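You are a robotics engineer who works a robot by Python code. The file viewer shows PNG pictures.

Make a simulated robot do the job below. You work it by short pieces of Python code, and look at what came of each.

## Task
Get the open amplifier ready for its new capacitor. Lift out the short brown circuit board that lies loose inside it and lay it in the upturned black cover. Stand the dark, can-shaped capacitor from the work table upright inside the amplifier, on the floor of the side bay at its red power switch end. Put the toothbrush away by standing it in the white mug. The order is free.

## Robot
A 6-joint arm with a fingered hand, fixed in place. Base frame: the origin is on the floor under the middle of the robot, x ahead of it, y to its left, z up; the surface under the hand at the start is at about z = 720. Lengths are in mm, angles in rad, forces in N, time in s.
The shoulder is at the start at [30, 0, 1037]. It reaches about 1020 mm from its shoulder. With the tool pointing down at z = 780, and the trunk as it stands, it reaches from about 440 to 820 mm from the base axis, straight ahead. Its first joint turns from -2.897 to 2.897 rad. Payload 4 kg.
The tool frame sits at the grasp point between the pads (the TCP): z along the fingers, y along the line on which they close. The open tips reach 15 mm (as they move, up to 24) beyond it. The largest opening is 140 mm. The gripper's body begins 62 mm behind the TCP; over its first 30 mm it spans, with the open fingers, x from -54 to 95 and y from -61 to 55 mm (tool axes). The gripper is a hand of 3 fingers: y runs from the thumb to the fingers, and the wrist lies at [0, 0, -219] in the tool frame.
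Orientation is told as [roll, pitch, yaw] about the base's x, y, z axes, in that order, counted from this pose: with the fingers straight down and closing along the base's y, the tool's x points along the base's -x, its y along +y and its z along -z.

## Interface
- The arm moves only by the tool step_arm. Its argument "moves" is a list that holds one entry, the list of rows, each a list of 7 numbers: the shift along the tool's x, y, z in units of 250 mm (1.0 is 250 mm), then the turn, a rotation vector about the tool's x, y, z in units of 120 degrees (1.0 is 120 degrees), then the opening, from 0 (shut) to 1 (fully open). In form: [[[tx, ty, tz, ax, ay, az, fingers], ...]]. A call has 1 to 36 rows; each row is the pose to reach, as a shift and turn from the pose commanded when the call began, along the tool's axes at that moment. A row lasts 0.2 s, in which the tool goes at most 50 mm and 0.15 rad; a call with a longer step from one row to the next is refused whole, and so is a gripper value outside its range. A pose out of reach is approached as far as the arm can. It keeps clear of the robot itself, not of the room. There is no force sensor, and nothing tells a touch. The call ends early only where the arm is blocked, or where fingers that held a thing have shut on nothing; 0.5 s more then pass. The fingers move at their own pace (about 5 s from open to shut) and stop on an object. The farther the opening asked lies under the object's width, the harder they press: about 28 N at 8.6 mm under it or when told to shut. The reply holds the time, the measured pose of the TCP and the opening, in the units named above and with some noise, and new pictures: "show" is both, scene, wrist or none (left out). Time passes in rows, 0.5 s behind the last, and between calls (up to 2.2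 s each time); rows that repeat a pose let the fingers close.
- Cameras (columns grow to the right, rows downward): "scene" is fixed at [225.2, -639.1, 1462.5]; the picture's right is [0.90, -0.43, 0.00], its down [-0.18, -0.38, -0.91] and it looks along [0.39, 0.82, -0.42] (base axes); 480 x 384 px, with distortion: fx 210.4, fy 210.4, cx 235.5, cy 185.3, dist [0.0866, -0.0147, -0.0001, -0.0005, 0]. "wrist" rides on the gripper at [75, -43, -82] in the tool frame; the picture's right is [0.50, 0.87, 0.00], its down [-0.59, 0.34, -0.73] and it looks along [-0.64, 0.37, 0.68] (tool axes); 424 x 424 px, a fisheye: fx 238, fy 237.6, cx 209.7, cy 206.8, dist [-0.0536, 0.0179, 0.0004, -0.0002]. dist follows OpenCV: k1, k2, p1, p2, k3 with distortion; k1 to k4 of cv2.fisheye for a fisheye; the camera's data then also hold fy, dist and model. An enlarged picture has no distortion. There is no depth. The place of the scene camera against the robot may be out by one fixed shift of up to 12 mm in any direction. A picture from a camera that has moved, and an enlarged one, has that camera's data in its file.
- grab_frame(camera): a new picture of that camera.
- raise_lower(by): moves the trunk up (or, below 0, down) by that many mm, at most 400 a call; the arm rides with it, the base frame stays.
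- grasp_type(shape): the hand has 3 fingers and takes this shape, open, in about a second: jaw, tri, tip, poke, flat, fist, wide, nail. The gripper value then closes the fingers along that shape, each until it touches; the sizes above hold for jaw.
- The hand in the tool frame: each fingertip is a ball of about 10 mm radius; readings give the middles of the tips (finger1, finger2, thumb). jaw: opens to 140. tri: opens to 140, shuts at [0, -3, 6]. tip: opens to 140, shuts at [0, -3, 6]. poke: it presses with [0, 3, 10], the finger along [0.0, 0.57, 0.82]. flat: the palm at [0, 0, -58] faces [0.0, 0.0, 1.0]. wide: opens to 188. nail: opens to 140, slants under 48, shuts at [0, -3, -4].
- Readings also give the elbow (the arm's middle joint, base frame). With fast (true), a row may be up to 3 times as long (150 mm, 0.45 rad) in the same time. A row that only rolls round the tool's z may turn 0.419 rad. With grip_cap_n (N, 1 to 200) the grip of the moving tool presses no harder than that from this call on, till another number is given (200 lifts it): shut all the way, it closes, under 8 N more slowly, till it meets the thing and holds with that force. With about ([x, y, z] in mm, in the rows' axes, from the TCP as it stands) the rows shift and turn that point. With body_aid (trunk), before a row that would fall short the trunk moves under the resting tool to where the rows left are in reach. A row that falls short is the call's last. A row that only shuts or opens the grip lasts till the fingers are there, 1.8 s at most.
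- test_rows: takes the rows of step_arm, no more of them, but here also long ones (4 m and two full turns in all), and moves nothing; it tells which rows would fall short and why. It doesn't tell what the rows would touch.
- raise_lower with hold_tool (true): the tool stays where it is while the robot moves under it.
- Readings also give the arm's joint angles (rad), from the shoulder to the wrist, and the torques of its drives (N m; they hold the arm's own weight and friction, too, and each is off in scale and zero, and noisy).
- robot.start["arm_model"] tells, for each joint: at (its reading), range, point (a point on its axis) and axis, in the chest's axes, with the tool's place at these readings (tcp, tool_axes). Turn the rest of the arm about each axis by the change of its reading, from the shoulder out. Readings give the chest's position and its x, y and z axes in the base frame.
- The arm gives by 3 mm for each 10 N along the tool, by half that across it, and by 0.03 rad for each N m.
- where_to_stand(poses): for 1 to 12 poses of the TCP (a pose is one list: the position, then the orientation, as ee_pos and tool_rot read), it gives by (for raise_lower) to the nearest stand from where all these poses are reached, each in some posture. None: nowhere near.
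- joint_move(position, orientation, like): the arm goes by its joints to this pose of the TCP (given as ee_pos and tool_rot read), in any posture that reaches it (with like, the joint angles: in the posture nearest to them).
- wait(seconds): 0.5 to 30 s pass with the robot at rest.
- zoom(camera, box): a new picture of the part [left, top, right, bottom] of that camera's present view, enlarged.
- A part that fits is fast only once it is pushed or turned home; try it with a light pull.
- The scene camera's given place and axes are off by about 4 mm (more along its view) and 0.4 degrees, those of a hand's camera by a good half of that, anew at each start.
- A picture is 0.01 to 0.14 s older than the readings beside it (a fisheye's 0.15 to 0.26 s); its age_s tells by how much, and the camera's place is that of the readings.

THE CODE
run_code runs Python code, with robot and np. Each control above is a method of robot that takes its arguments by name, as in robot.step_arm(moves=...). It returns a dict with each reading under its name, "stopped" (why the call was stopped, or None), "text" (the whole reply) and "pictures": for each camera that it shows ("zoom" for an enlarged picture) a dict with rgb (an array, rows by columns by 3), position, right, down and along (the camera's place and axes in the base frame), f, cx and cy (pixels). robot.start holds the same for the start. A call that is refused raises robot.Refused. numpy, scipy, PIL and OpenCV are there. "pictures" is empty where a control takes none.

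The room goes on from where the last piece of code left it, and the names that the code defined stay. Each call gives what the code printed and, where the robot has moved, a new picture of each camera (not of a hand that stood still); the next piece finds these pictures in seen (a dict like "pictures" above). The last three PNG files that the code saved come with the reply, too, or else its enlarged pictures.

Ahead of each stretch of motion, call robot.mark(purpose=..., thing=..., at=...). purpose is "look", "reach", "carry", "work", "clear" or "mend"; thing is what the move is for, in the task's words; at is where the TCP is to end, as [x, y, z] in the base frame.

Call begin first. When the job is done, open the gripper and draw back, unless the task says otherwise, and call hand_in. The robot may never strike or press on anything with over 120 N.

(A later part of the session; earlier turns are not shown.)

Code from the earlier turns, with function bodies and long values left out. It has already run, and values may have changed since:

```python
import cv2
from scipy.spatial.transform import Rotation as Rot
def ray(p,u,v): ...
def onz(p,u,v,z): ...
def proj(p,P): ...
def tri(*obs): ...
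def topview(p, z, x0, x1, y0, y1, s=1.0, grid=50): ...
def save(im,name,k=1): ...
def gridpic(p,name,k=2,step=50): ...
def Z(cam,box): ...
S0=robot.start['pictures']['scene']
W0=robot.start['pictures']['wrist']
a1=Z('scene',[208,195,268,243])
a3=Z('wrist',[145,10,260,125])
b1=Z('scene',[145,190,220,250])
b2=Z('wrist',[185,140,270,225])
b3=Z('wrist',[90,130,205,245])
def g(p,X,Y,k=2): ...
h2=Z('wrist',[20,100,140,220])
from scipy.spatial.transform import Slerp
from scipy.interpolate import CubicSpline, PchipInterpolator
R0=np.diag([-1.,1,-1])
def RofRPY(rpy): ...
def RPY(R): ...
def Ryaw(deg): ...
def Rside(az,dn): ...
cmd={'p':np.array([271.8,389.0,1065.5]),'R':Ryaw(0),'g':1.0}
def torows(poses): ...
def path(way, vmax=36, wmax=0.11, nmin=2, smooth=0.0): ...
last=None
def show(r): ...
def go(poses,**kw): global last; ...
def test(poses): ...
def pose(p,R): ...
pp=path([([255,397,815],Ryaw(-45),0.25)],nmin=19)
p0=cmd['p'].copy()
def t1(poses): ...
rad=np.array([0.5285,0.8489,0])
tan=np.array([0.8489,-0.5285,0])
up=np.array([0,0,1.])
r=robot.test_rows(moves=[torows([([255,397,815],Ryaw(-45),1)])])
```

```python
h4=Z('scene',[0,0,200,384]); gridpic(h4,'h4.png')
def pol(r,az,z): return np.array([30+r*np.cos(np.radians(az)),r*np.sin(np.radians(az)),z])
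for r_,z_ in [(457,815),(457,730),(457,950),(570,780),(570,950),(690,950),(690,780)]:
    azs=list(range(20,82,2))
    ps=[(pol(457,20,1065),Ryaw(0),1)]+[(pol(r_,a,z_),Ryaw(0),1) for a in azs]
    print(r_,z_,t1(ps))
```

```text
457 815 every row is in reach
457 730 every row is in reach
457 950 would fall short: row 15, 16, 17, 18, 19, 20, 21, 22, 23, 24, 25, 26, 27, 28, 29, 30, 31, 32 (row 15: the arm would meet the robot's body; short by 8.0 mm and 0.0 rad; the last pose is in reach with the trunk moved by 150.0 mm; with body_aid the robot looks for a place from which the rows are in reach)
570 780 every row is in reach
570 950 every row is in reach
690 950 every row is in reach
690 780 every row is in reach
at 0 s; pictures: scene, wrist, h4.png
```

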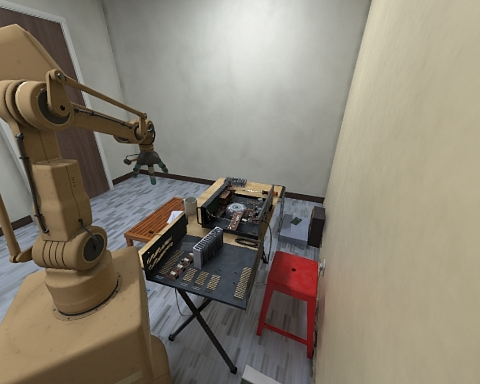

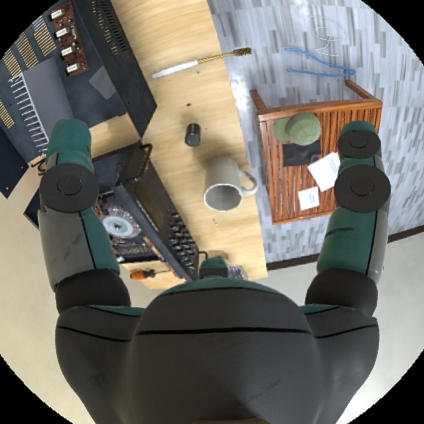

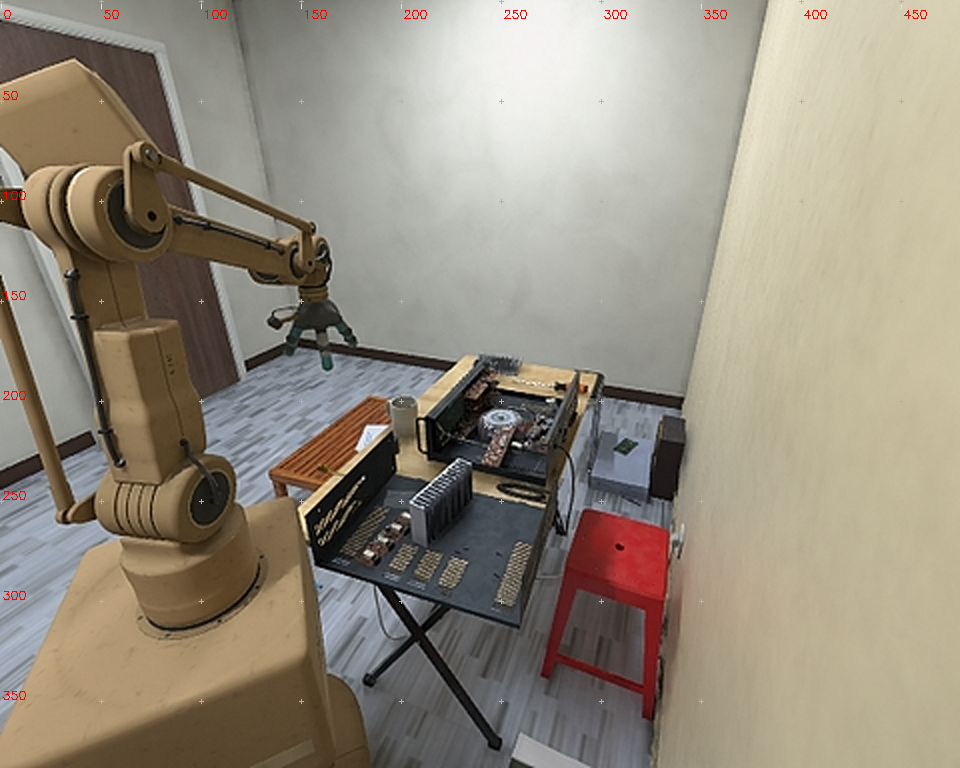

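```python
c_hi=[onz(*g(a1,*q),809.5) for q in [(447,254),(565,275)]]
for zl in (765,772,780):
    c_lo=[onz(*g(a1,*q),zl) for q in [(311,537),(440,570)]]
    ax=(c_hi[0]+c_hi[1]-c_lo[0]-c_lo[1])/2
    print(zl,np.round(c_hi,1).tolist(),np.round(c_lo,1).tolist(),'w',np.linalg.norm(c_hi[0]-c_hi[1]).round(1),np.linalg.norm(c_lo[0]-c_lo[1]).round(1),'L',np.linalg.norm(ax).round(1),'az',np.degrees(np.arctan2(ax[1],ax[0])).round(1),'tilt',np.degrees(np.arcsin(ax[2]/np.linalg.norm(ax))).round(1),'short az',np.degrees(np.arctan2(*(c_lo[0]-c_lo[1])[1::-1])).round(1),np.degrees(np.arctan2(*(c_hi[0]-c_hi[1])[1::-1])).round(1))
def planeview(p,O,ex,ey,x0,x1,y0,y1,s=4,grid=10):
    xs=np.arange(x0,x1,1/s);ys=np.arange(y1,y0,-1/s)
    X,Y=np.meshgrid(xs,ys);P=np.array(O)+X.reshape(-1,1)*ex+Y.reshape(-1,1)*ey
    uv=proj(p,P).astype(np.float32)
    im=cv2.remap(np.ascontiguousarray(p['rgb']),uv[:,0].reshape(X.shape),uv[:,1].reshape(X.shape),cv2.INTER_CUBIC)
    gx=np.arange(np.ceil(x0/grid)*grid,x1,grid);gy=np.arange(np.ceil(y0/grid)*grid,y1,grid)
    for x in gx:
        cv2.putText(im,str(int(x)),(int((x-x0)*s)-8,12),0,0.35,(255,255,0),1)
        for y in gy: cv2.drawMarker(im,(int(round((x-x0)*s)),int(round((y1-y)*s))),(0,255,255),cv2.MARKER_CROSS,3,1)
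    for y in gy: cv2.putText(im,str(int(y)),(2,int((y1-y)*s)+3),0,0.35,(255,255,0),1)
    return im
def unit(v): v=np.array(v,float);return v/np.linalg.norm(v)
c_lo=[onz(*g(a1,*q),772) for q in [(311,537),(440,570)]]
O=np.mean(c_hi+c_lo,0);ex=unit(c_hi[0]+c_hi[1]-c_lo[0]-c_lo[1]);ey=unit(np.cross(up,ex))
print(O)
save(planeview(a1,O,ex,ey,-100,100,-70,80),'pv.png')
pp=path([([600,270,965],Ryaw(10),0.7)]);print(len(pp),t1(pp))
```

```text
765 [[685.6, 325.6, 809.5], [718.2, 294.0, 809.5]] [[594.9, 244.1, 765.0], [627.0, 208.2, 765.0]] w 45.5 48.1 L 131.3 az 42.6 tilt 19.8 short az 131.9 135.9
772 [[685.6, 325.6, 809.5], [718.2, 294.0, 809.5]] [[591.2, 235.2, 772.0], [623.0, 199.7, 772.0]] w 45.5 47.6 L 137.6 az 44.3 tilt 15.8 short az 131.9 135.9
780 [[685.6, 325.6, 809.5], [718.2, 294.0, 809.5]] [[587.0, 225.1, 780.0], [618.4, 190.0, 780.0]] w 45.5 47.1 L 145.5 az 45.9 tilt 11.7 short az 131.9 135.9
[654.49242001 263.62330634 790.75      ]
12 would fall short: row 4, 5, 6, 7, 8, 9, 10, 11, 12 (row 4: the arm would meet the robot's body; short by 38.0 mm and 0.017 rad; another posture of the arm reaches the last pose; with body_aid the robot looks for a place from which the rows are in reach)
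at 0 s; pictures: scene, wrist, pv.png
```

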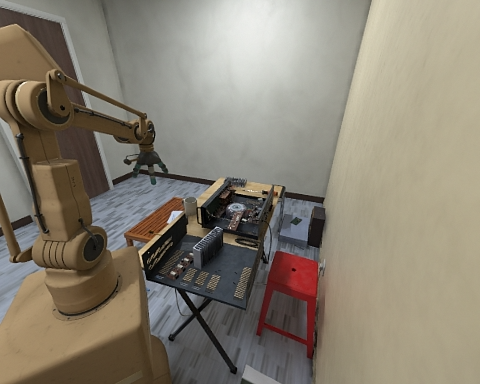

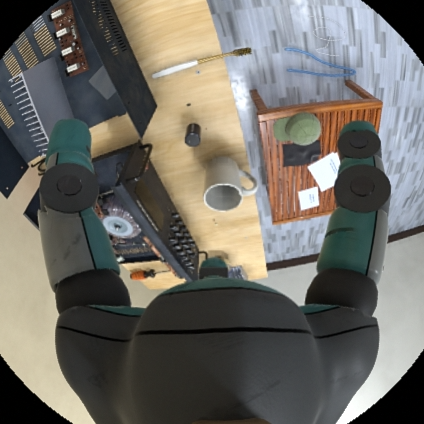

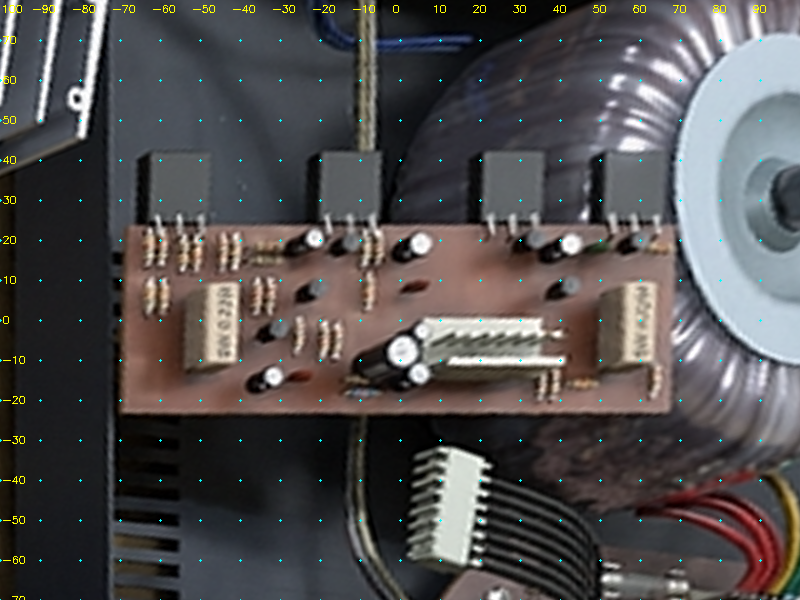

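```python
CAMP=np.array([75,-43,-82.]);CR=R0@np.array(W0['right']);CD=R0@np.array(W0['down']);CA=R0@np.array(W0['along'])
def fakecam(p,R):
    c=dict(W0);c.update(position=np.array(p)+R@CAMP,right=R@CR,down=R@CD,along=R@CA);return c
board0=np.array([c_hi[0],c_hi[1],c_lo[1],c_lo[0]])
ims=[]
for P,yw in [([530,265,985],-80),([560,275,975],-100),([590,275,965],-115)]:
    c=fakecam(P,Ryaw(yw));im=W0['rgb'].copy()
    cv2.polylines(im,[proj(c,board0).astype(np.int32)],True,(255,0,0),2)
    for q,col in [([560,70,725],(0,255,0)),([411,432,750],(0,0,255)),([570,320,735],(255,255,0))]:
        cv2.circle(im,tuple(int(v) for v in proj(c,q)[0]),6,col,2)
    ims.append(im)
    for az,r_ in [(46,462),(44,466),(42,472)]:
        pp=path([(pol(r_,az,1050),Ryaw(-35),0.95),(P,Ryaw(yw),0.85)]);print(P,az,len(pp),t1(pp))
save(np.hstack(ims),'fk.png')
```

```text
[530, 265, 985] 46 14 every row is in reach
[530, 265, 985] 44 14 every row is in reach
[530, 265, 985] 42 14 every row is in reach
[560, 275, 975] 46 17 every row is in reach
[560, 275, 975] 44 17 every row is in reach
[560, 275, 975] 42 17 every row is in reach
[590, 275, 965] 46 20 every row is in reach
[590, 275, 965] 44 20 every row is in reach
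[590, 275, 965] 42 20 every row is in reach
at 0 s; pictures: scene, wrist, fk.png
```

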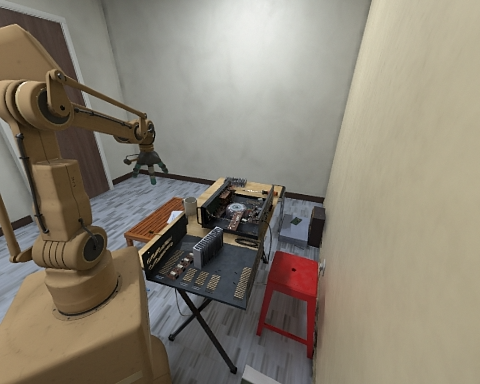

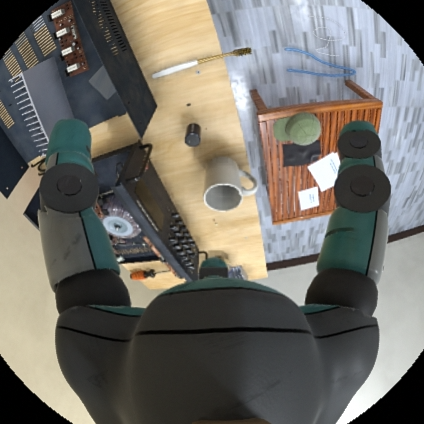

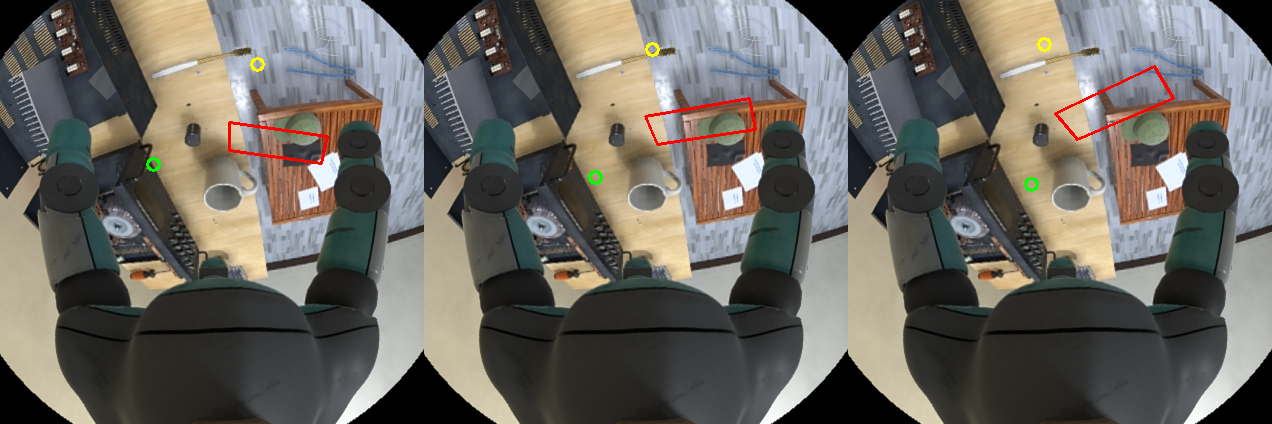

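```python
robot.mark(purpose='reach',thing='short brown circuit board',at=[662,262,797])
pp=path([(pol(466,44,1050),Ryaw(-35),0.97),([560,270,970],Ryaw(-100),0.88)])
print(t1(pp))
r1=go(pp)
c1=Z('wrist',[200,55,350,205]); gridpic(c1,'c1.png')
c2=Z('wrist',[140,0,320,150]); gridpic(c2,'c2.png')
c3=Z('wrist',[85,100,245,260]); gridpic(c3,'c3.png')
W1=robot.grab_frame(camera='wrist')['pictures']['wrist']
```

```text
every row is in reach
t 4.0 stopped None pos [561.1, 269.4, 969.8] rot [0.0, -0.001, -1.744] grip 122.8
 cmd [560. 270. 970.] [ 0.     0.    -1.745] tips [[61.5, 36.5, 6.0], [-61.8, 36.1, 6.2], [0.7, -71.9, 4.8]]
 q [-0.471, 0.569, 0.0, 2.047, -0.002, 1.573, 0.646] tau [-1.37, -22.1, 1.2, -9.81, -0.05, 0.02, -0.02] chest [-0.0, 0.1, 1036.7]
at 4 s; pictures: scene, wrist, c1.png, c2.png, c3.png
```

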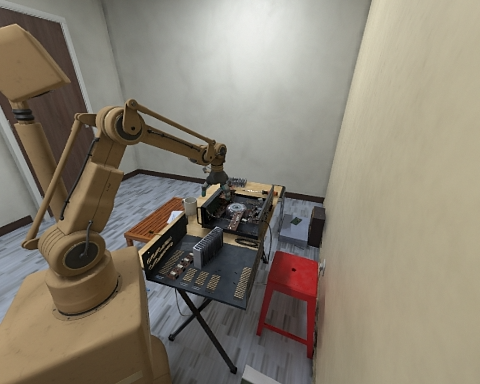

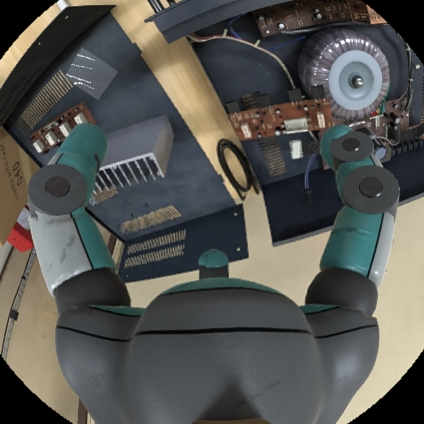

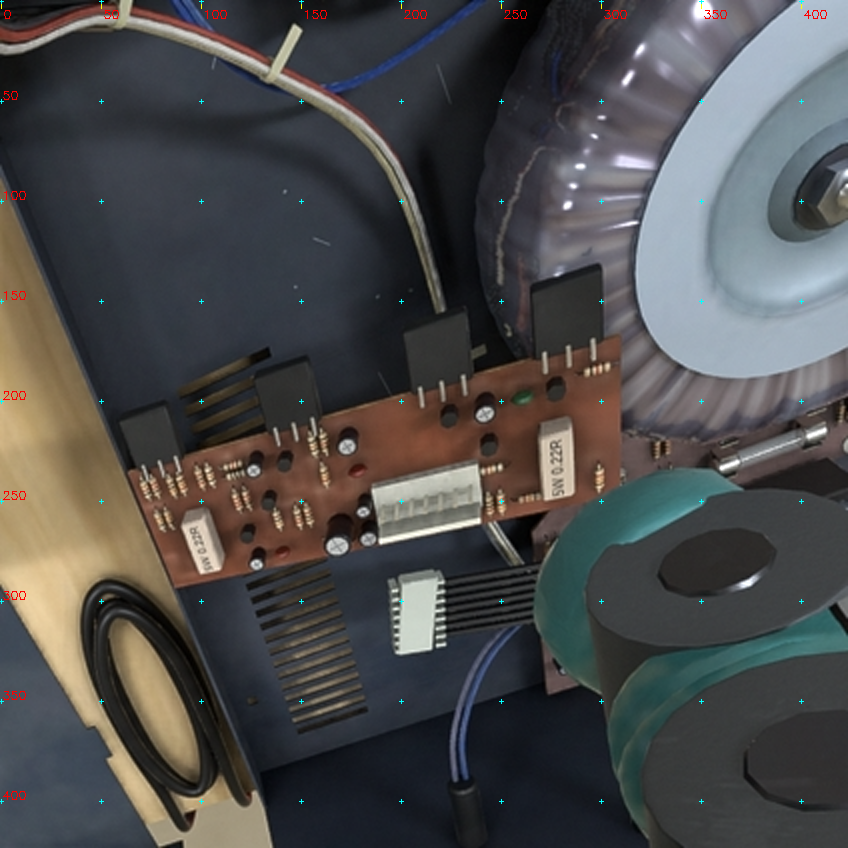

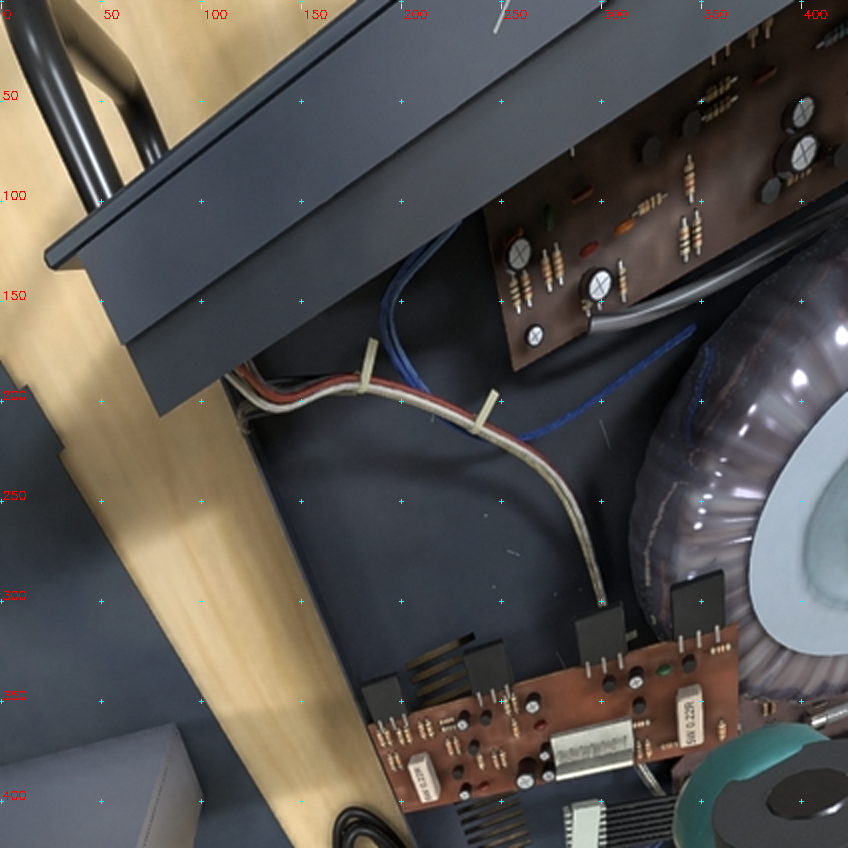

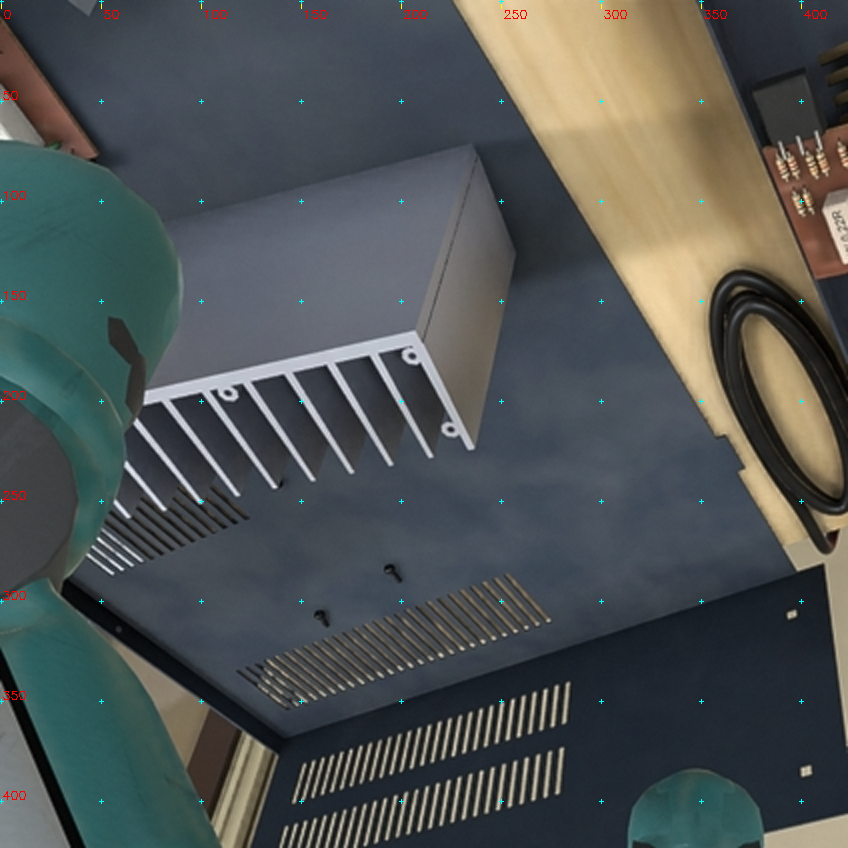

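```python
d1=Z('scene',[185,222,270,290]); gridpic(d1,'d1.png')
c4=Z('wrist',[55,0,185,130]); gridpic(c4,'c4.png')
c5=Z('wrist',[280,20,400,140]); gridpic(c5,'c5.png')
for c in (c1,c2,c3,c4,c5,W1): print(c['position'],c['along'])
```

```text
[ 530.6  351.2 1051.5] [ 0.2495 -0.6915 -0.6779]
[ 530.6  351.2 1051.5] [ 0.2495 -0.6915 -0.6779]
[ 530.6  351.2 1051.5] [ 0.2495 -0.6915 -0.6779]
[ 530.6  351.2 1051.5] [ 0.2495 -0.6915 -0.6779]
[ 530.6  351.2 1051.5] [ 0.2495 -0.6915 -0.6779]
[ 530.6  351.2 1051.5] [ 0.2495 -0.6915 -0.6779]
at 4 s; pictures: d1.png, c4.png, c5.png
```

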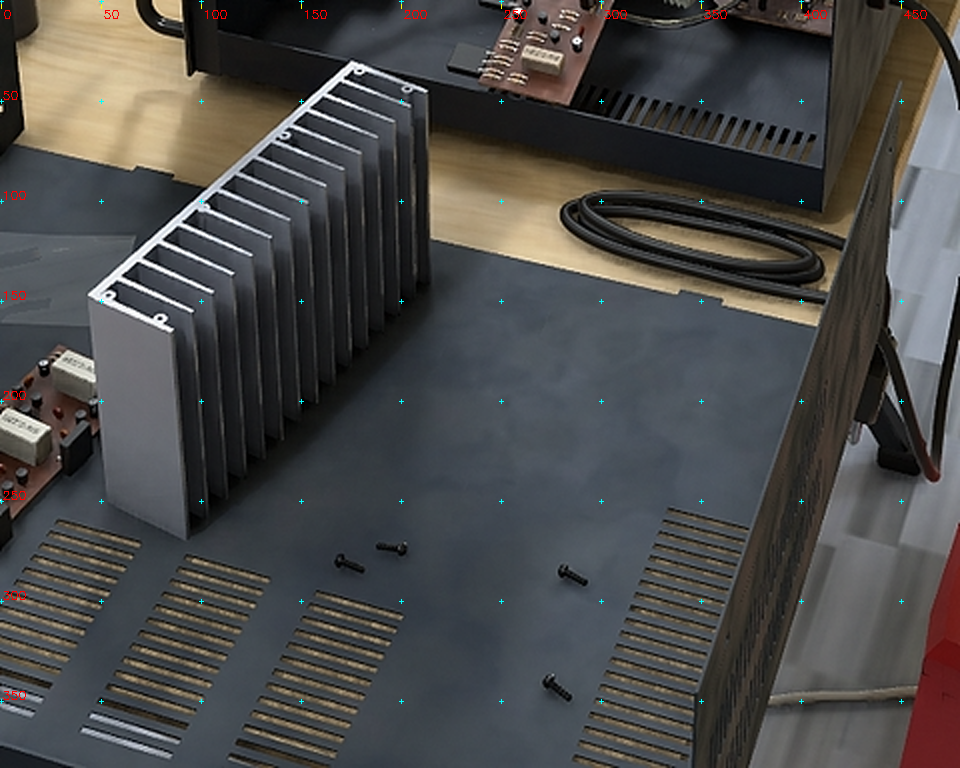

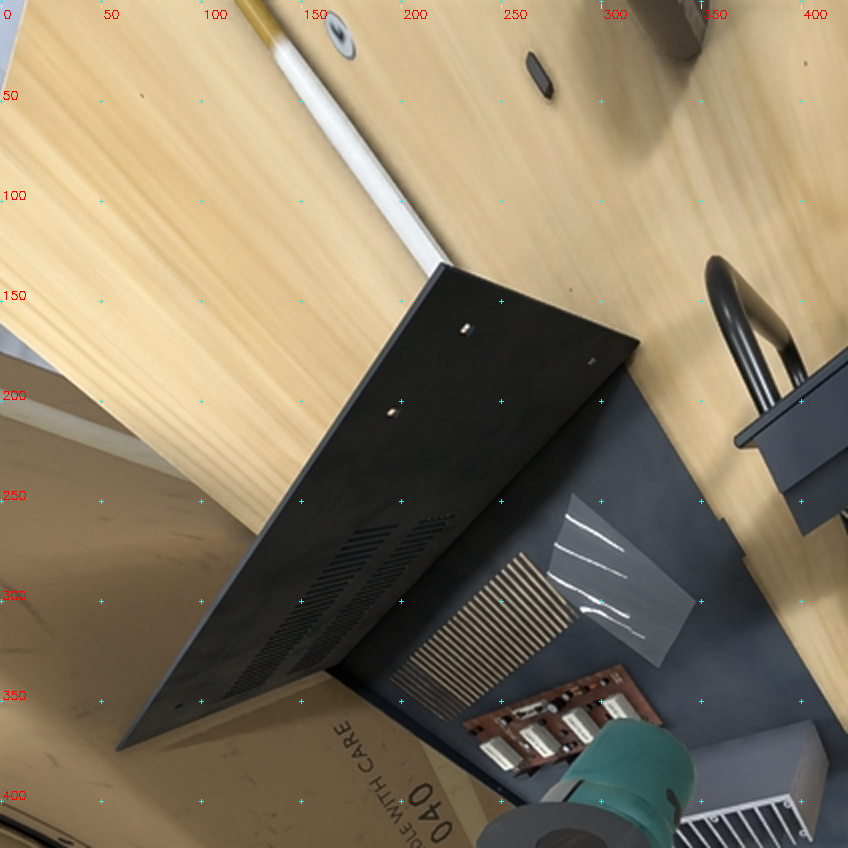

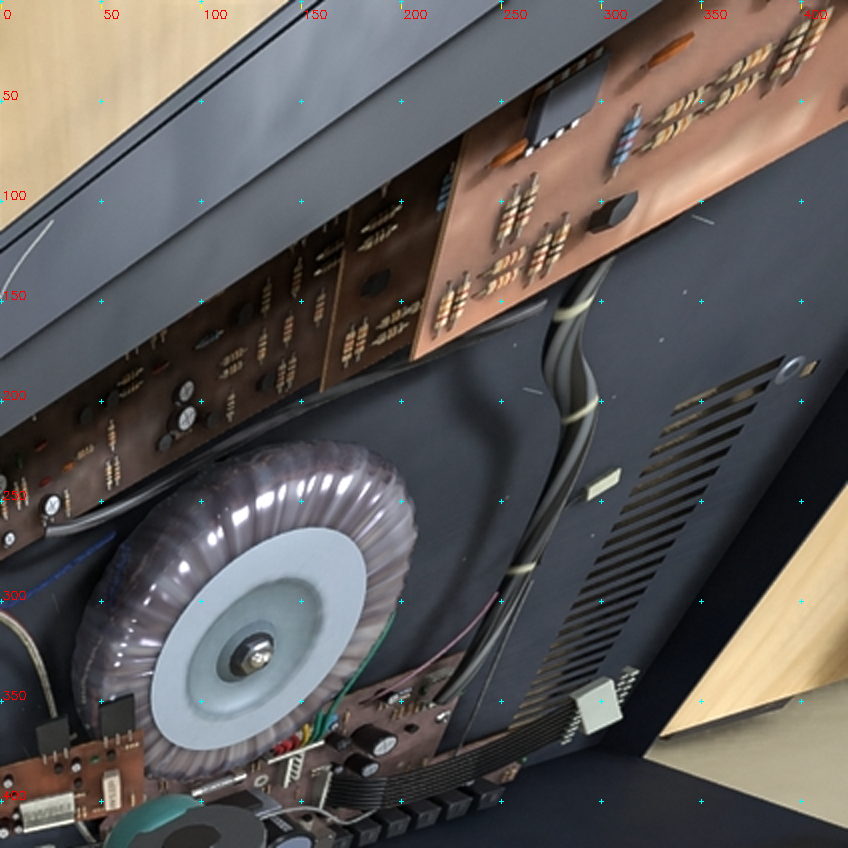

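```python
from scipy.optimize import least_squares
OBS={
 'cov_top':[g(b1,508,293),g(b3,421,118),g(c4,444,263)],
 'cov_bot':[g(b1,535,547),g(a3,227,742),g(c4,639,342)],
 'front_top':[g(b1,702,216),g(b3,281,412),g(c2,46,255)],
 'front_in':[g(b3,203,438),g(c2,161,417)],
 'bolt':[g(a1,456,170),g(b3,254,722),g(c5,259,657)],
 'bd_hi_v':[g(a1,447,254),g(b3,137,645),g(c1,621,336)],
 'bd_hi_m':[g(a1,565,275),g(c5,146,812)],
 'bd_lo_v':[g(a1,311,537),g(c1,127,469)],
 'bd_lo_m':[g(a1,440,569),g(c1,178,588)],
 'bigcap':[g(a1,464,405),g(c1,338,546)],
 'cap1':[g(a1,398,381),g(c1,347,447)],
 'cap2':[g(a1,433,304),g(c1,485,414),g(b3,91,582)],
 'cap3':[g(a1,451,479),g(c1,257,564)],
 'cap4':[g(a1,367,436),g(c1,254,471)],
 'tr4':[g(a1,395,250),g(b3,200,624),g(c1,601,265)],
 'tscrew':[g(a3,415,555),g(c4,341,35)],
 'brush_j':[g(a3,412,487),g(c4,280,45)],
 'crumb':[g(a3,374,744),g(c4,539,74)],
 'dot1':[g(a3,264,683),g(c4,570,290)],
 'hs_a':[g(d1,353,62),g(c3,417,332)],
 'hs_b':[g(d1,428,91),g(c3,474,448)],
 'hs_ring':[g(d1,284,135),g(c3,228,393),g(h2,255,303)],
 'scr1':[g(d1,565,572),g(c3,390,570)],
 'scr2':[g(d1,550,682),g(c3,320,616)],
 'tab1':[g(d1,680,289),g(c3,726,435)],
 'tab2':[g(d1,723,298),g(c3,746,468)],
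 'tab3':[g(b1,661,590),g(c2,27,385),g(h2,723,302)],
 'floorbd':[g(a1,180,301),g(c2,599,285)],
 'topbd':[g(a1,272,58),g(c5,414,360)],
 'conn_a':[g(a1,541,397),g(c1,398,576)],
 'conn_b':[g(a1,608,418),g(c1,399,654)],
 'tie2':[g(a1,173,364),g(c2,476,428)],
 'blue_end':[g(a1,278,329),g(c2,694,328)],
 'mug':[g(b1,576,128),g(b2,372,584)],
 'vent0':[g(a1,786,609),g(c1,367,711)],
}
OBS['bd_hi_m']=[]
def vid(p): return tuple(np.round(p['position'],1))
SID=vid(S0)
def BA(OBS,verbose=True):
    OB={k:v for k,v in OBS.items() if len(v)>=2}
    views=sorted({vid(o[0]) for v in OB.values() for o in v}-{SID})
    names=list(OB);P0=np.array([tri(*OB[n])[0] for n in names])
    pre=[(i,vid(p),np.stack([p['right'],p['down'],p['along']],1),*ray(p,u,v)) for i,n in enumerate(names) for p,u,v in OB[n]]
    nv=len(views);sig=np.r_[[6]*3,[.005]*3,[1.5]*3,[.003]*3,np.tile([.7]*3+[.001]*3,nv)]
    def corr(x,id_,A):
        if id_==SID: return x[0:3],x[3:6]
        t,w=A@x[6:9],A@x[9:12]
        if id_ in views: j=12+6*views.index(id_);t=t+x[j:j+3];w=w+x[j+3:j+6]
        return t,w
    def res(x,raw=False):
        P=x[12+6*nv:].reshape(-1,3);out=[]
        for i,id_,A,o,d in pre:
            t,w=corr(x,id_,A);d2=unit(d+np.cross(w,d));q=P[i]-o-t;e=q-d2*(q@d2)
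            out.append(e if raw else e/0.5)
        return out if raw else np.r_[np.concatenate(out),x[:12+6*nv]/sig]
    s=least_squares(res,np.r_[np.zeros(12+6*nv),P0.ravel()],loss='soft_l1',f_scale=2,x_scale=np.r_[sig,np.ones(P0.size)])
    x=s.x;P=dict(zip(names,x[12+6*nv:].reshape(-1,3)));E=res(x,True)
    if verbose:
        print('scene',x[:3].round(1),np.degrees(x[3:6]).round(2),'wrist',x[6:9].round(1),np.degrees(x[9:12]).round(2))
        for i,n in enumerate(names): print(n,P[n].round(1),'uv',UV(P[n]).round(1)[:2],[round(float(np.linalg.norm(e)),1) for e,q in zip(E,pre) if q[0]==i])
    def fix(p):
        A=np.stack([p['right'],p['down'],p['along']],1);t,w=corr(x,vid(p),A);M=Rot.from_rotvec(w).as_matrix()
        q=dict(p);q.update(position=p['position']+t,right=M@p['right'],down=M@p['down'],along=M@p['along']);return q
    return P,fix
U=unit([1,1,0]);V=unit([-1,1,0])
def UV(P): P=np.array(P);return np.array([P@U,P@V,P[2]])
def XY(u,v,z): return u*U+v*V+z*up
PT,fix=BA(OBS)
```

```text
scene [ 1.4  2.5 -7.7] [-0.46 -0.24 -0.07] wrist [-1.4 -0.9 -1.8] [ 0.02 -0.06  0.07]
cov_top [400.8 342.2 847.9] uv [525.4 -41.4] [0.2, 0.3, 0.2]
cov_bot [400.3 341.9 718.7] uv [524.8 -41.2] [0.4, 0.6, 0.4]
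front_top [483.4 336.8 867.5] uv [ 580.  -103.7] [0.3, 0.2, 0.3]
front_in [506.3 321.5 863.9] uv [ 585.3 -130.7] [0.2, 0.2]
bolt [714.1 364.9 802.4] uv [ 763.  -246.9] [1.3, 0.3, 0.8]
bd_hi_v [689.6 318.8 799.4] uv [ 713.1 -262.2] [1.0, 1.9, 4.7]
bd_lo_v [596.9 233.3 757.6] uv [ 587.  -257.1] [0.4, 0.4]
bd_lo_m [630.4 199.7 756.9] uv [ 587.  -304.6] [0.4, 0.4]
bigcap [660.8 245.  786.1] uv [ 640.5 -294. ] [0.2, 0.2]
cap1 [647.6 271.5 783.5] uv [ 649.9 -265.9] [0.0, 0.0]
cap2 [672.7 296.1 794.1] uv [ 685.  -266.3] [0.3, 0.9, 0.9]
cap3 [646.1 224.7 772.4] uv [ 615.8 -297.9] [0.1, 0.1]
cap4 [627.9 253.9 777.2] uv [ 623.5 -264.4] [0.2, 0.2]
tr4 [675.4 334.3 795. ] uv [ 713.9 -241.2] [0.1, 0.5, 0.6]
tscrew [301.9 379.  716.6] uv [481.5  54.5] [0.1, 0.1]
brush_j [283.1 368.6 721.2] uv [460.8  60.5] [0.2, 0.2]
crumb [370.  395.5 719.2] uv [541.3  18.1] [0.0, 0.0]
dot1 [371.  346.9 717.5] uv [507.6 -17.1] [0.3, 0.3]
hs_a [517.5 186.3 825. ] uv [ 497.6 -234.2] [0.1, 0.1]
hs_b [539.2 153.1 824.9] uv [ 489.6 -273. ] [0.3, 0.3]
hs_ring [472.7 149.8 825.1] uv [ 440.2 -228.3] [0.4, 0.2, 0.5]
scr1 [522.3 -23.  721.8] uv [ 353.1 -385.6] [0.0, 0.0]
scr2 [495.3 -67.1 722.1] uv [ 302.8 -397.7] [0.0, 0.0]
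tab1 [639.1 102.5 719.3] uv [ 524.4 -379.4] [0.1, 0.1]
tab2 [653.6  89.  719.5] uv [ 525.1 -399.3] [0.0, 0.0]
tab3 [444.8 278.5 729.6] uv [ 511.5 -117.6] [5.8, 12.6, 4.1]
floorbd [605.6 375.5 767.8] uv [ 693.7 -162.7] [0.1, 0.1]
topbd [667.1 429.5 831.1] uv [ 775.4 -168. ] [0.5, 0.5]
conn_a [687.7 241.1 783.2] uv [ 656.8 -315.8] [1.2, 1.2]
conn_b [702.8 217.4 785.7] uv [ 650.7 -343.2] [0.1, 0.1]
tie2 [588.  336.4 768.3] uv [ 653.7 -177.9] [0.6, 0.6]
blue_end [647.  379.9 741.5] uv [ 726.1 -188.9] [0.1, 0.1]
mug [476.2 534.7 811.9] uv [714.8  41.3] [0.4, 0.4]
vent0 [743.1 159.9 731.4] uv [ 638.5 -412.4] [0.1, 0.1]
at 4 s; pictures: none, as the robot has not moved
```

```python
OBS['tab3']=[];OBS['bd_hi_v']=[g(a1,447,254),g(c1,621,336)]
PT,fix=BA(OBS,False)
for k in ('bd_hi_v','bd_lo_v','bd_lo_m','tr4','bolt','conn_a','conn_b','tscrew','dot1','tab1','vent0'): print(k,PT[k].round(1),UV(PT[k]).round(1))
ex=unit(PT['bd_hi_v']-PT['bd_lo_v']);ey=PT['bd_lo_v']-PT['bd_lo_m'];wd=np.linalg.norm(ey);ey=unit(ey-ex*(ey@ex));ez=np.cross(ex,ey)
O=(PT['bd_hi_v']+PT['bd_lo_m'])/2
print('O',O.round(1),'ex',ex.round(3),'ey',ey.round(3),'wd',wd,'L',np.linalg.norm(PT['bd_hi_v']-PT['bd_lo_v']),'tilt',np.degrees(np.arcsin(ex[2])),'az',np.degrees(np.arctan2(ex[1],ex[0])))
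B=np.stack([ex,ey,ez],1)
for k in ('bolt','conn_a','conn_b','tr4','bigcap','cap1','cap2','cap3','cap4','tie2'): print(k,(B.T@(PT[k]-O)).round(1))
save(np.vstack([planeview(fix(c1),O,ex,ey,-100,100,-70,60),planeview(fix(a1),O,ex,ey,-100,100,-70,60)]),'pv.png')
c6=Z('wrist',[265,105,335,175]); gridpic(c6,'c6.png')
a6=Z('scene',[225,207,260,235]); gridpic(a6,'a6.png')
```

```text
bd_hi_v [692.2 323.2 794.2] [ 718.  -261.   794.2]
bd_lo_v [597.2 233.1 756.2] [ 587.1 -257.5  756.2]
bd_lo_m [630.9 199.3 755.4] [ 587.1 -305.1  755.4]
tr4 [676.  334.1 794.1] [ 714.2 -241.7  794.1]
bolt [714.9 364.8 801.5] [ 763.5 -247.5  801.5]
conn_a [688.4 240.9 781.7] [ 657.1 -316.4  781.7]
conn_b [703.6 217.1 784.2] [ 651.  -344.   784.2]
tscrew [301.9 378.9 716.6] [481.4  54.5 716.6]
dot1 [371.  346.8 717.4] [507.5 -17.1 717.4]
tab1 [639.6 101.8 717.7] [ 524.2 -380.3  717.7]
vent0 [744.  159.4 729.5] [ 638.8 -413.4  729.5]
O [661.6 261.3 774.8] ex [0.697 0.661 0.279] ey [-0.692  0.721  0.022] wd 47.68504105497443 L 136.38948405776347 tilt 16.18842228409912 az 43.46342106767295
bolt [113.1  38.4  -5.9]
conn_a [  7.2 -33.1   5.9]
conn_b [  2.7 -60.7  10.4]
tr4 [63.5 43.   0.6]
bigcap [ -8.2 -11.5  12.9]
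cap1 [-0.6 16.8  7.4]
cap2 [36.1 17.2  8.3]
cap3 [-35.8 -16.3   6.8]
cap4 [-27.8  17.6   8.7]
tie2 [ -3.5 104.8  -9.4]
at 4 s; pictures: pv.png, c6.png, a6.png
```

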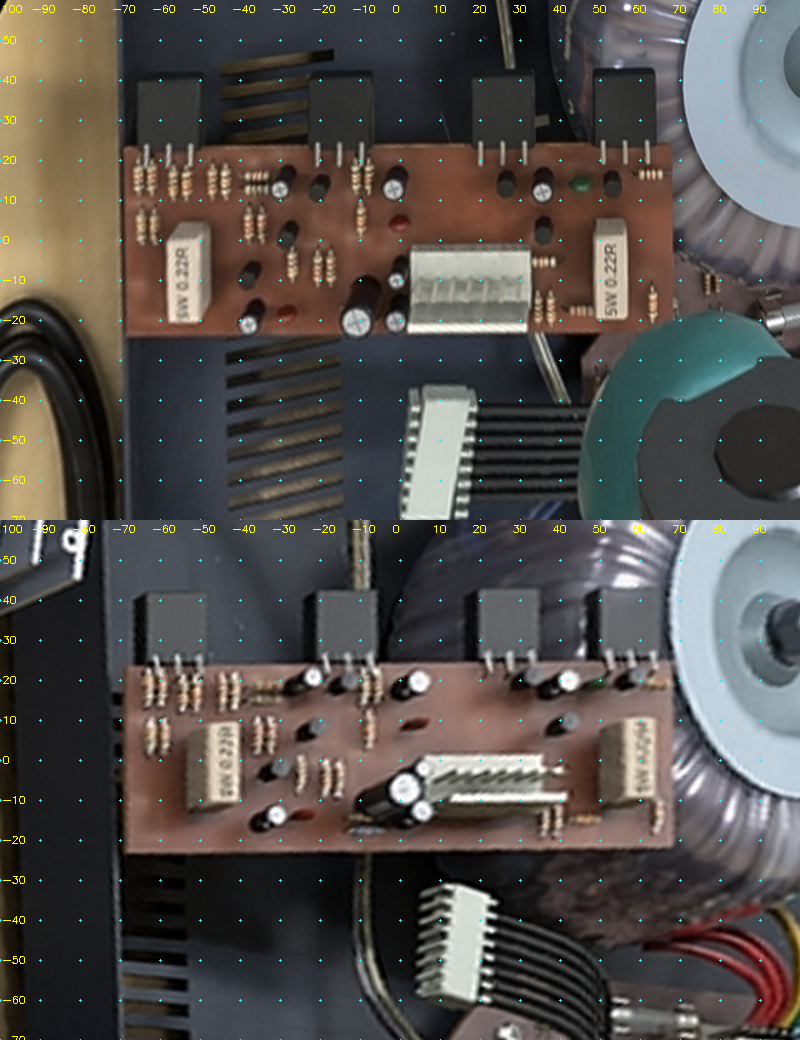

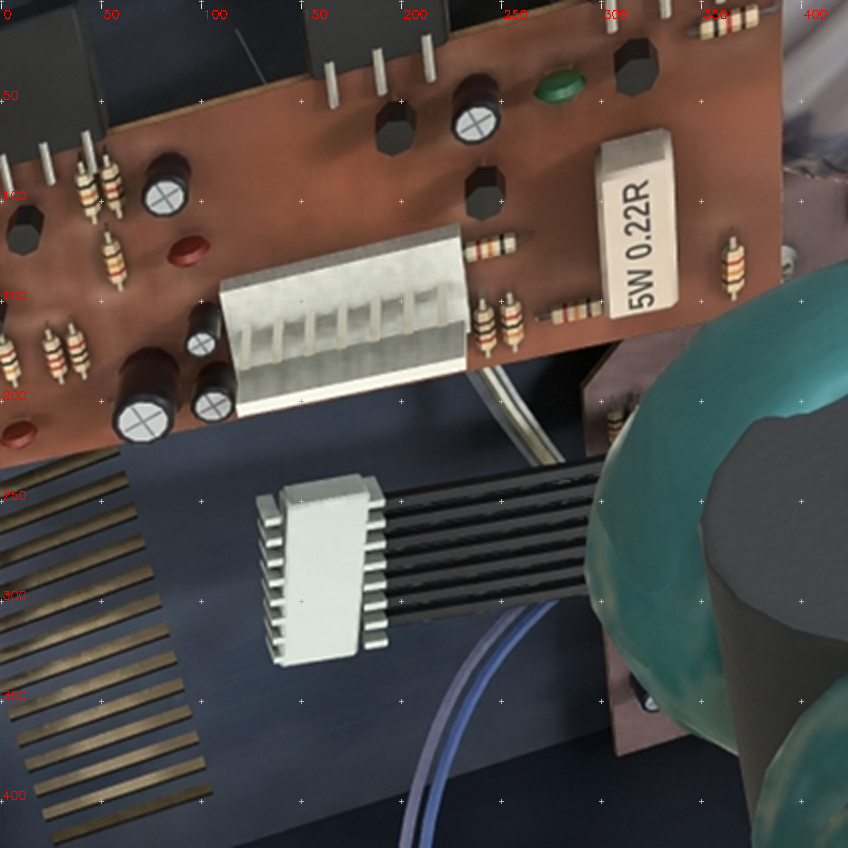

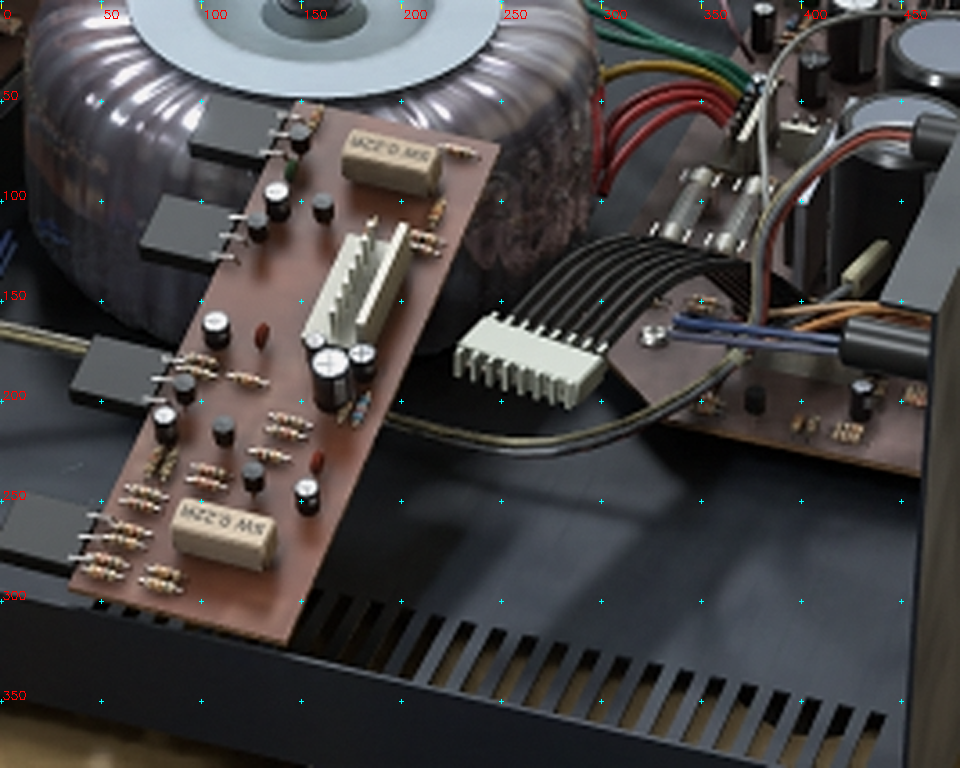

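```python
def onplane(p,u,v,P0,n):
    o,d=ray(p,u,v);return o+d*((np.array(P0)-o)@n)/(d@n)
fa6,fc6=fix(a6),fix(c6)
inB=lambda P:(B.T@(np.array(P)-O)).round(1)
for nm,pa,pc in [('near root',(497,316),(376,500)),('far root',(602,347),(374,641)),('near tip',(457,349),(262,517)),('far tip',(570,386),(274,660))]:
    P,e=tri(g(fa6,*pa),g(fc6,*pc));print(nm,P,UV(P).round(1),inB(P),e)
# near and far strand of the ribbon: intersect scene rays with the plane seen as a line by the wrist camera
for nm,l,pts in [('near',[(386,497),(590,463)],[(503,310),(525,285),(550,263),(580,247),(610,238),(640,236),(670,240)]),('far',[(388,623),(588,592)],[(607,341),(630,314),(660,287),(690,271),(720,265),(750,270)])]:
    o,da=ray(*g(fc6,*l[0]));_,db=ray(*g(fc6,*l[1]));n=np.cross(da,db)
    for q in pts:
        P=onplane(*g(fa6,*q),o,n);print(nm,UV(P).round(1),inB(P))
print('transformer', [UV(onz(*g(fix(c5),*q),765)).round(1) for q in [(75,640),(300,440)]], [UV(onz(*g(fix(a1),*q),765)).round(1) for q in [(286,270),(622,280)]])
```

```text
near root [699.9 245.3 784.4] [ 668.4 -321.5  784.4] [ 18.9 -37.8   5.4] [0.2, 0.2]
far root [714.  225.6 785. ] [ 664.4 -345.4  785. ] [ 15.8 -61.8   7.4] [0.0, 0.0]
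near tip [686.4 237.5 784.8] [ 653.3 -317.4  784.8] [  4.4 -34.1   9.9] [0.5, 0.5]
far tip [702.3 217.2 784.2] [ 650.2 -343.   784.2] [  1.9 -59.8  10.6] [0.1, 0.1]
near [ 671.4 -321.9  784.3] [ 21.7 -38.3   4.4]
near [ 680.7 -323.7  785. ] [ 31.  -39.9   2.5]
near [ 690.5 -326.2  784.9] [ 40.3 -42.1  -0.2]
near [ 700.6 -329.7  783.4] [ 49.8 -45.4  -4.4]
near [ 709.7 -333.6  781. ] [ 57.9 -49.2  -9.3]
near [ 717.8 -338.   777.5] [ 64.8 -53.5 -14.8]
near [ 724.9 -342.7  773.2] [ 70.5 -58.2 -20.8]
far [ 669.4 -345.   783.2] [ 20.2 -61.4   4.2]
far [ 679.5 -346.9  783.9] [ 30.  -63.1   2.2]
far [ 691.3 -349.9  783.8] [ 41.4 -65.8  -1.2]
far [ 701.4 -353.6  782.3] [ 50.8 -69.3  -5.3]
far [ 709.8 -357.8  779.6] [ 58.2 -73.5 -10.3]
far [ 716.4 -362.8  775.3] [ 63.5 -78.4 -16.1]
transformer [array([ 698. , -216.5,  765. ]), array([ 787.2, -186.4,  765. ])] [array([ 730.2, -191.2,  765. ]), array([ 767.5, -314.5,  765. ])]
at 4 s; pictures: none, as the robot has not moved
```

```python
Rb=np.stack([ex,-ey,-ez],1)
Pb=O+B@np.array([5.5,-11.3,6.7])
print(Pb,RPY(Rb))
robot.mark(purpose='reach',thing='short brown circuit board',at=[float(x) for x in Pb.round(0)])
pp=path([(Pb+ez*90+V*8,Slerp([0,1],Rot.from_matrix([cmd['R'],Rb]))(0.85).as_matrix(),0.82),(Pb+ez*40,Rb,0.8)],vmax=28,wmax=0.09)
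print(len(pp),t1(pp))
r2=go(pp)
W2=robot.grab_frame(camera='wrist')['pictures']['wrist']
e1=Z('wrist',[90,10,330,250]); gridpic(e1,'e1.png')
save(planeview(fix(e1),O,ex,ey,-100,100,-70,70),'pv.png')
```

```text
[671.96297427 255.34331841 782.52941781] [-0.02286693  0.28254127 -2.38301285]
10 every row is in reach
t 6.5 stopped None pos [665.0, 247.3, 821.2] rot [-0.025, 0.279, -2.384] grip 112.4
 cmd [664.5 247.  820.9] [-0.023  0.283 -2.383] tips [[57.2, 32.8, 5.8], [-57.6, 32.4, 5.5], [-0.3, -67.2, 5.2]]
 q [-0.326, 0.895, 0.0, 2.334, 0.143, 1.328, 1.121] tau [-1.28, -26.17, 1.03, -9.21, 0.14, -0.22, 0.03] chest [0.1, 0.1, 1036.7]
at 6 s; pictures: scene, wrist, e1.png, pv.png
```

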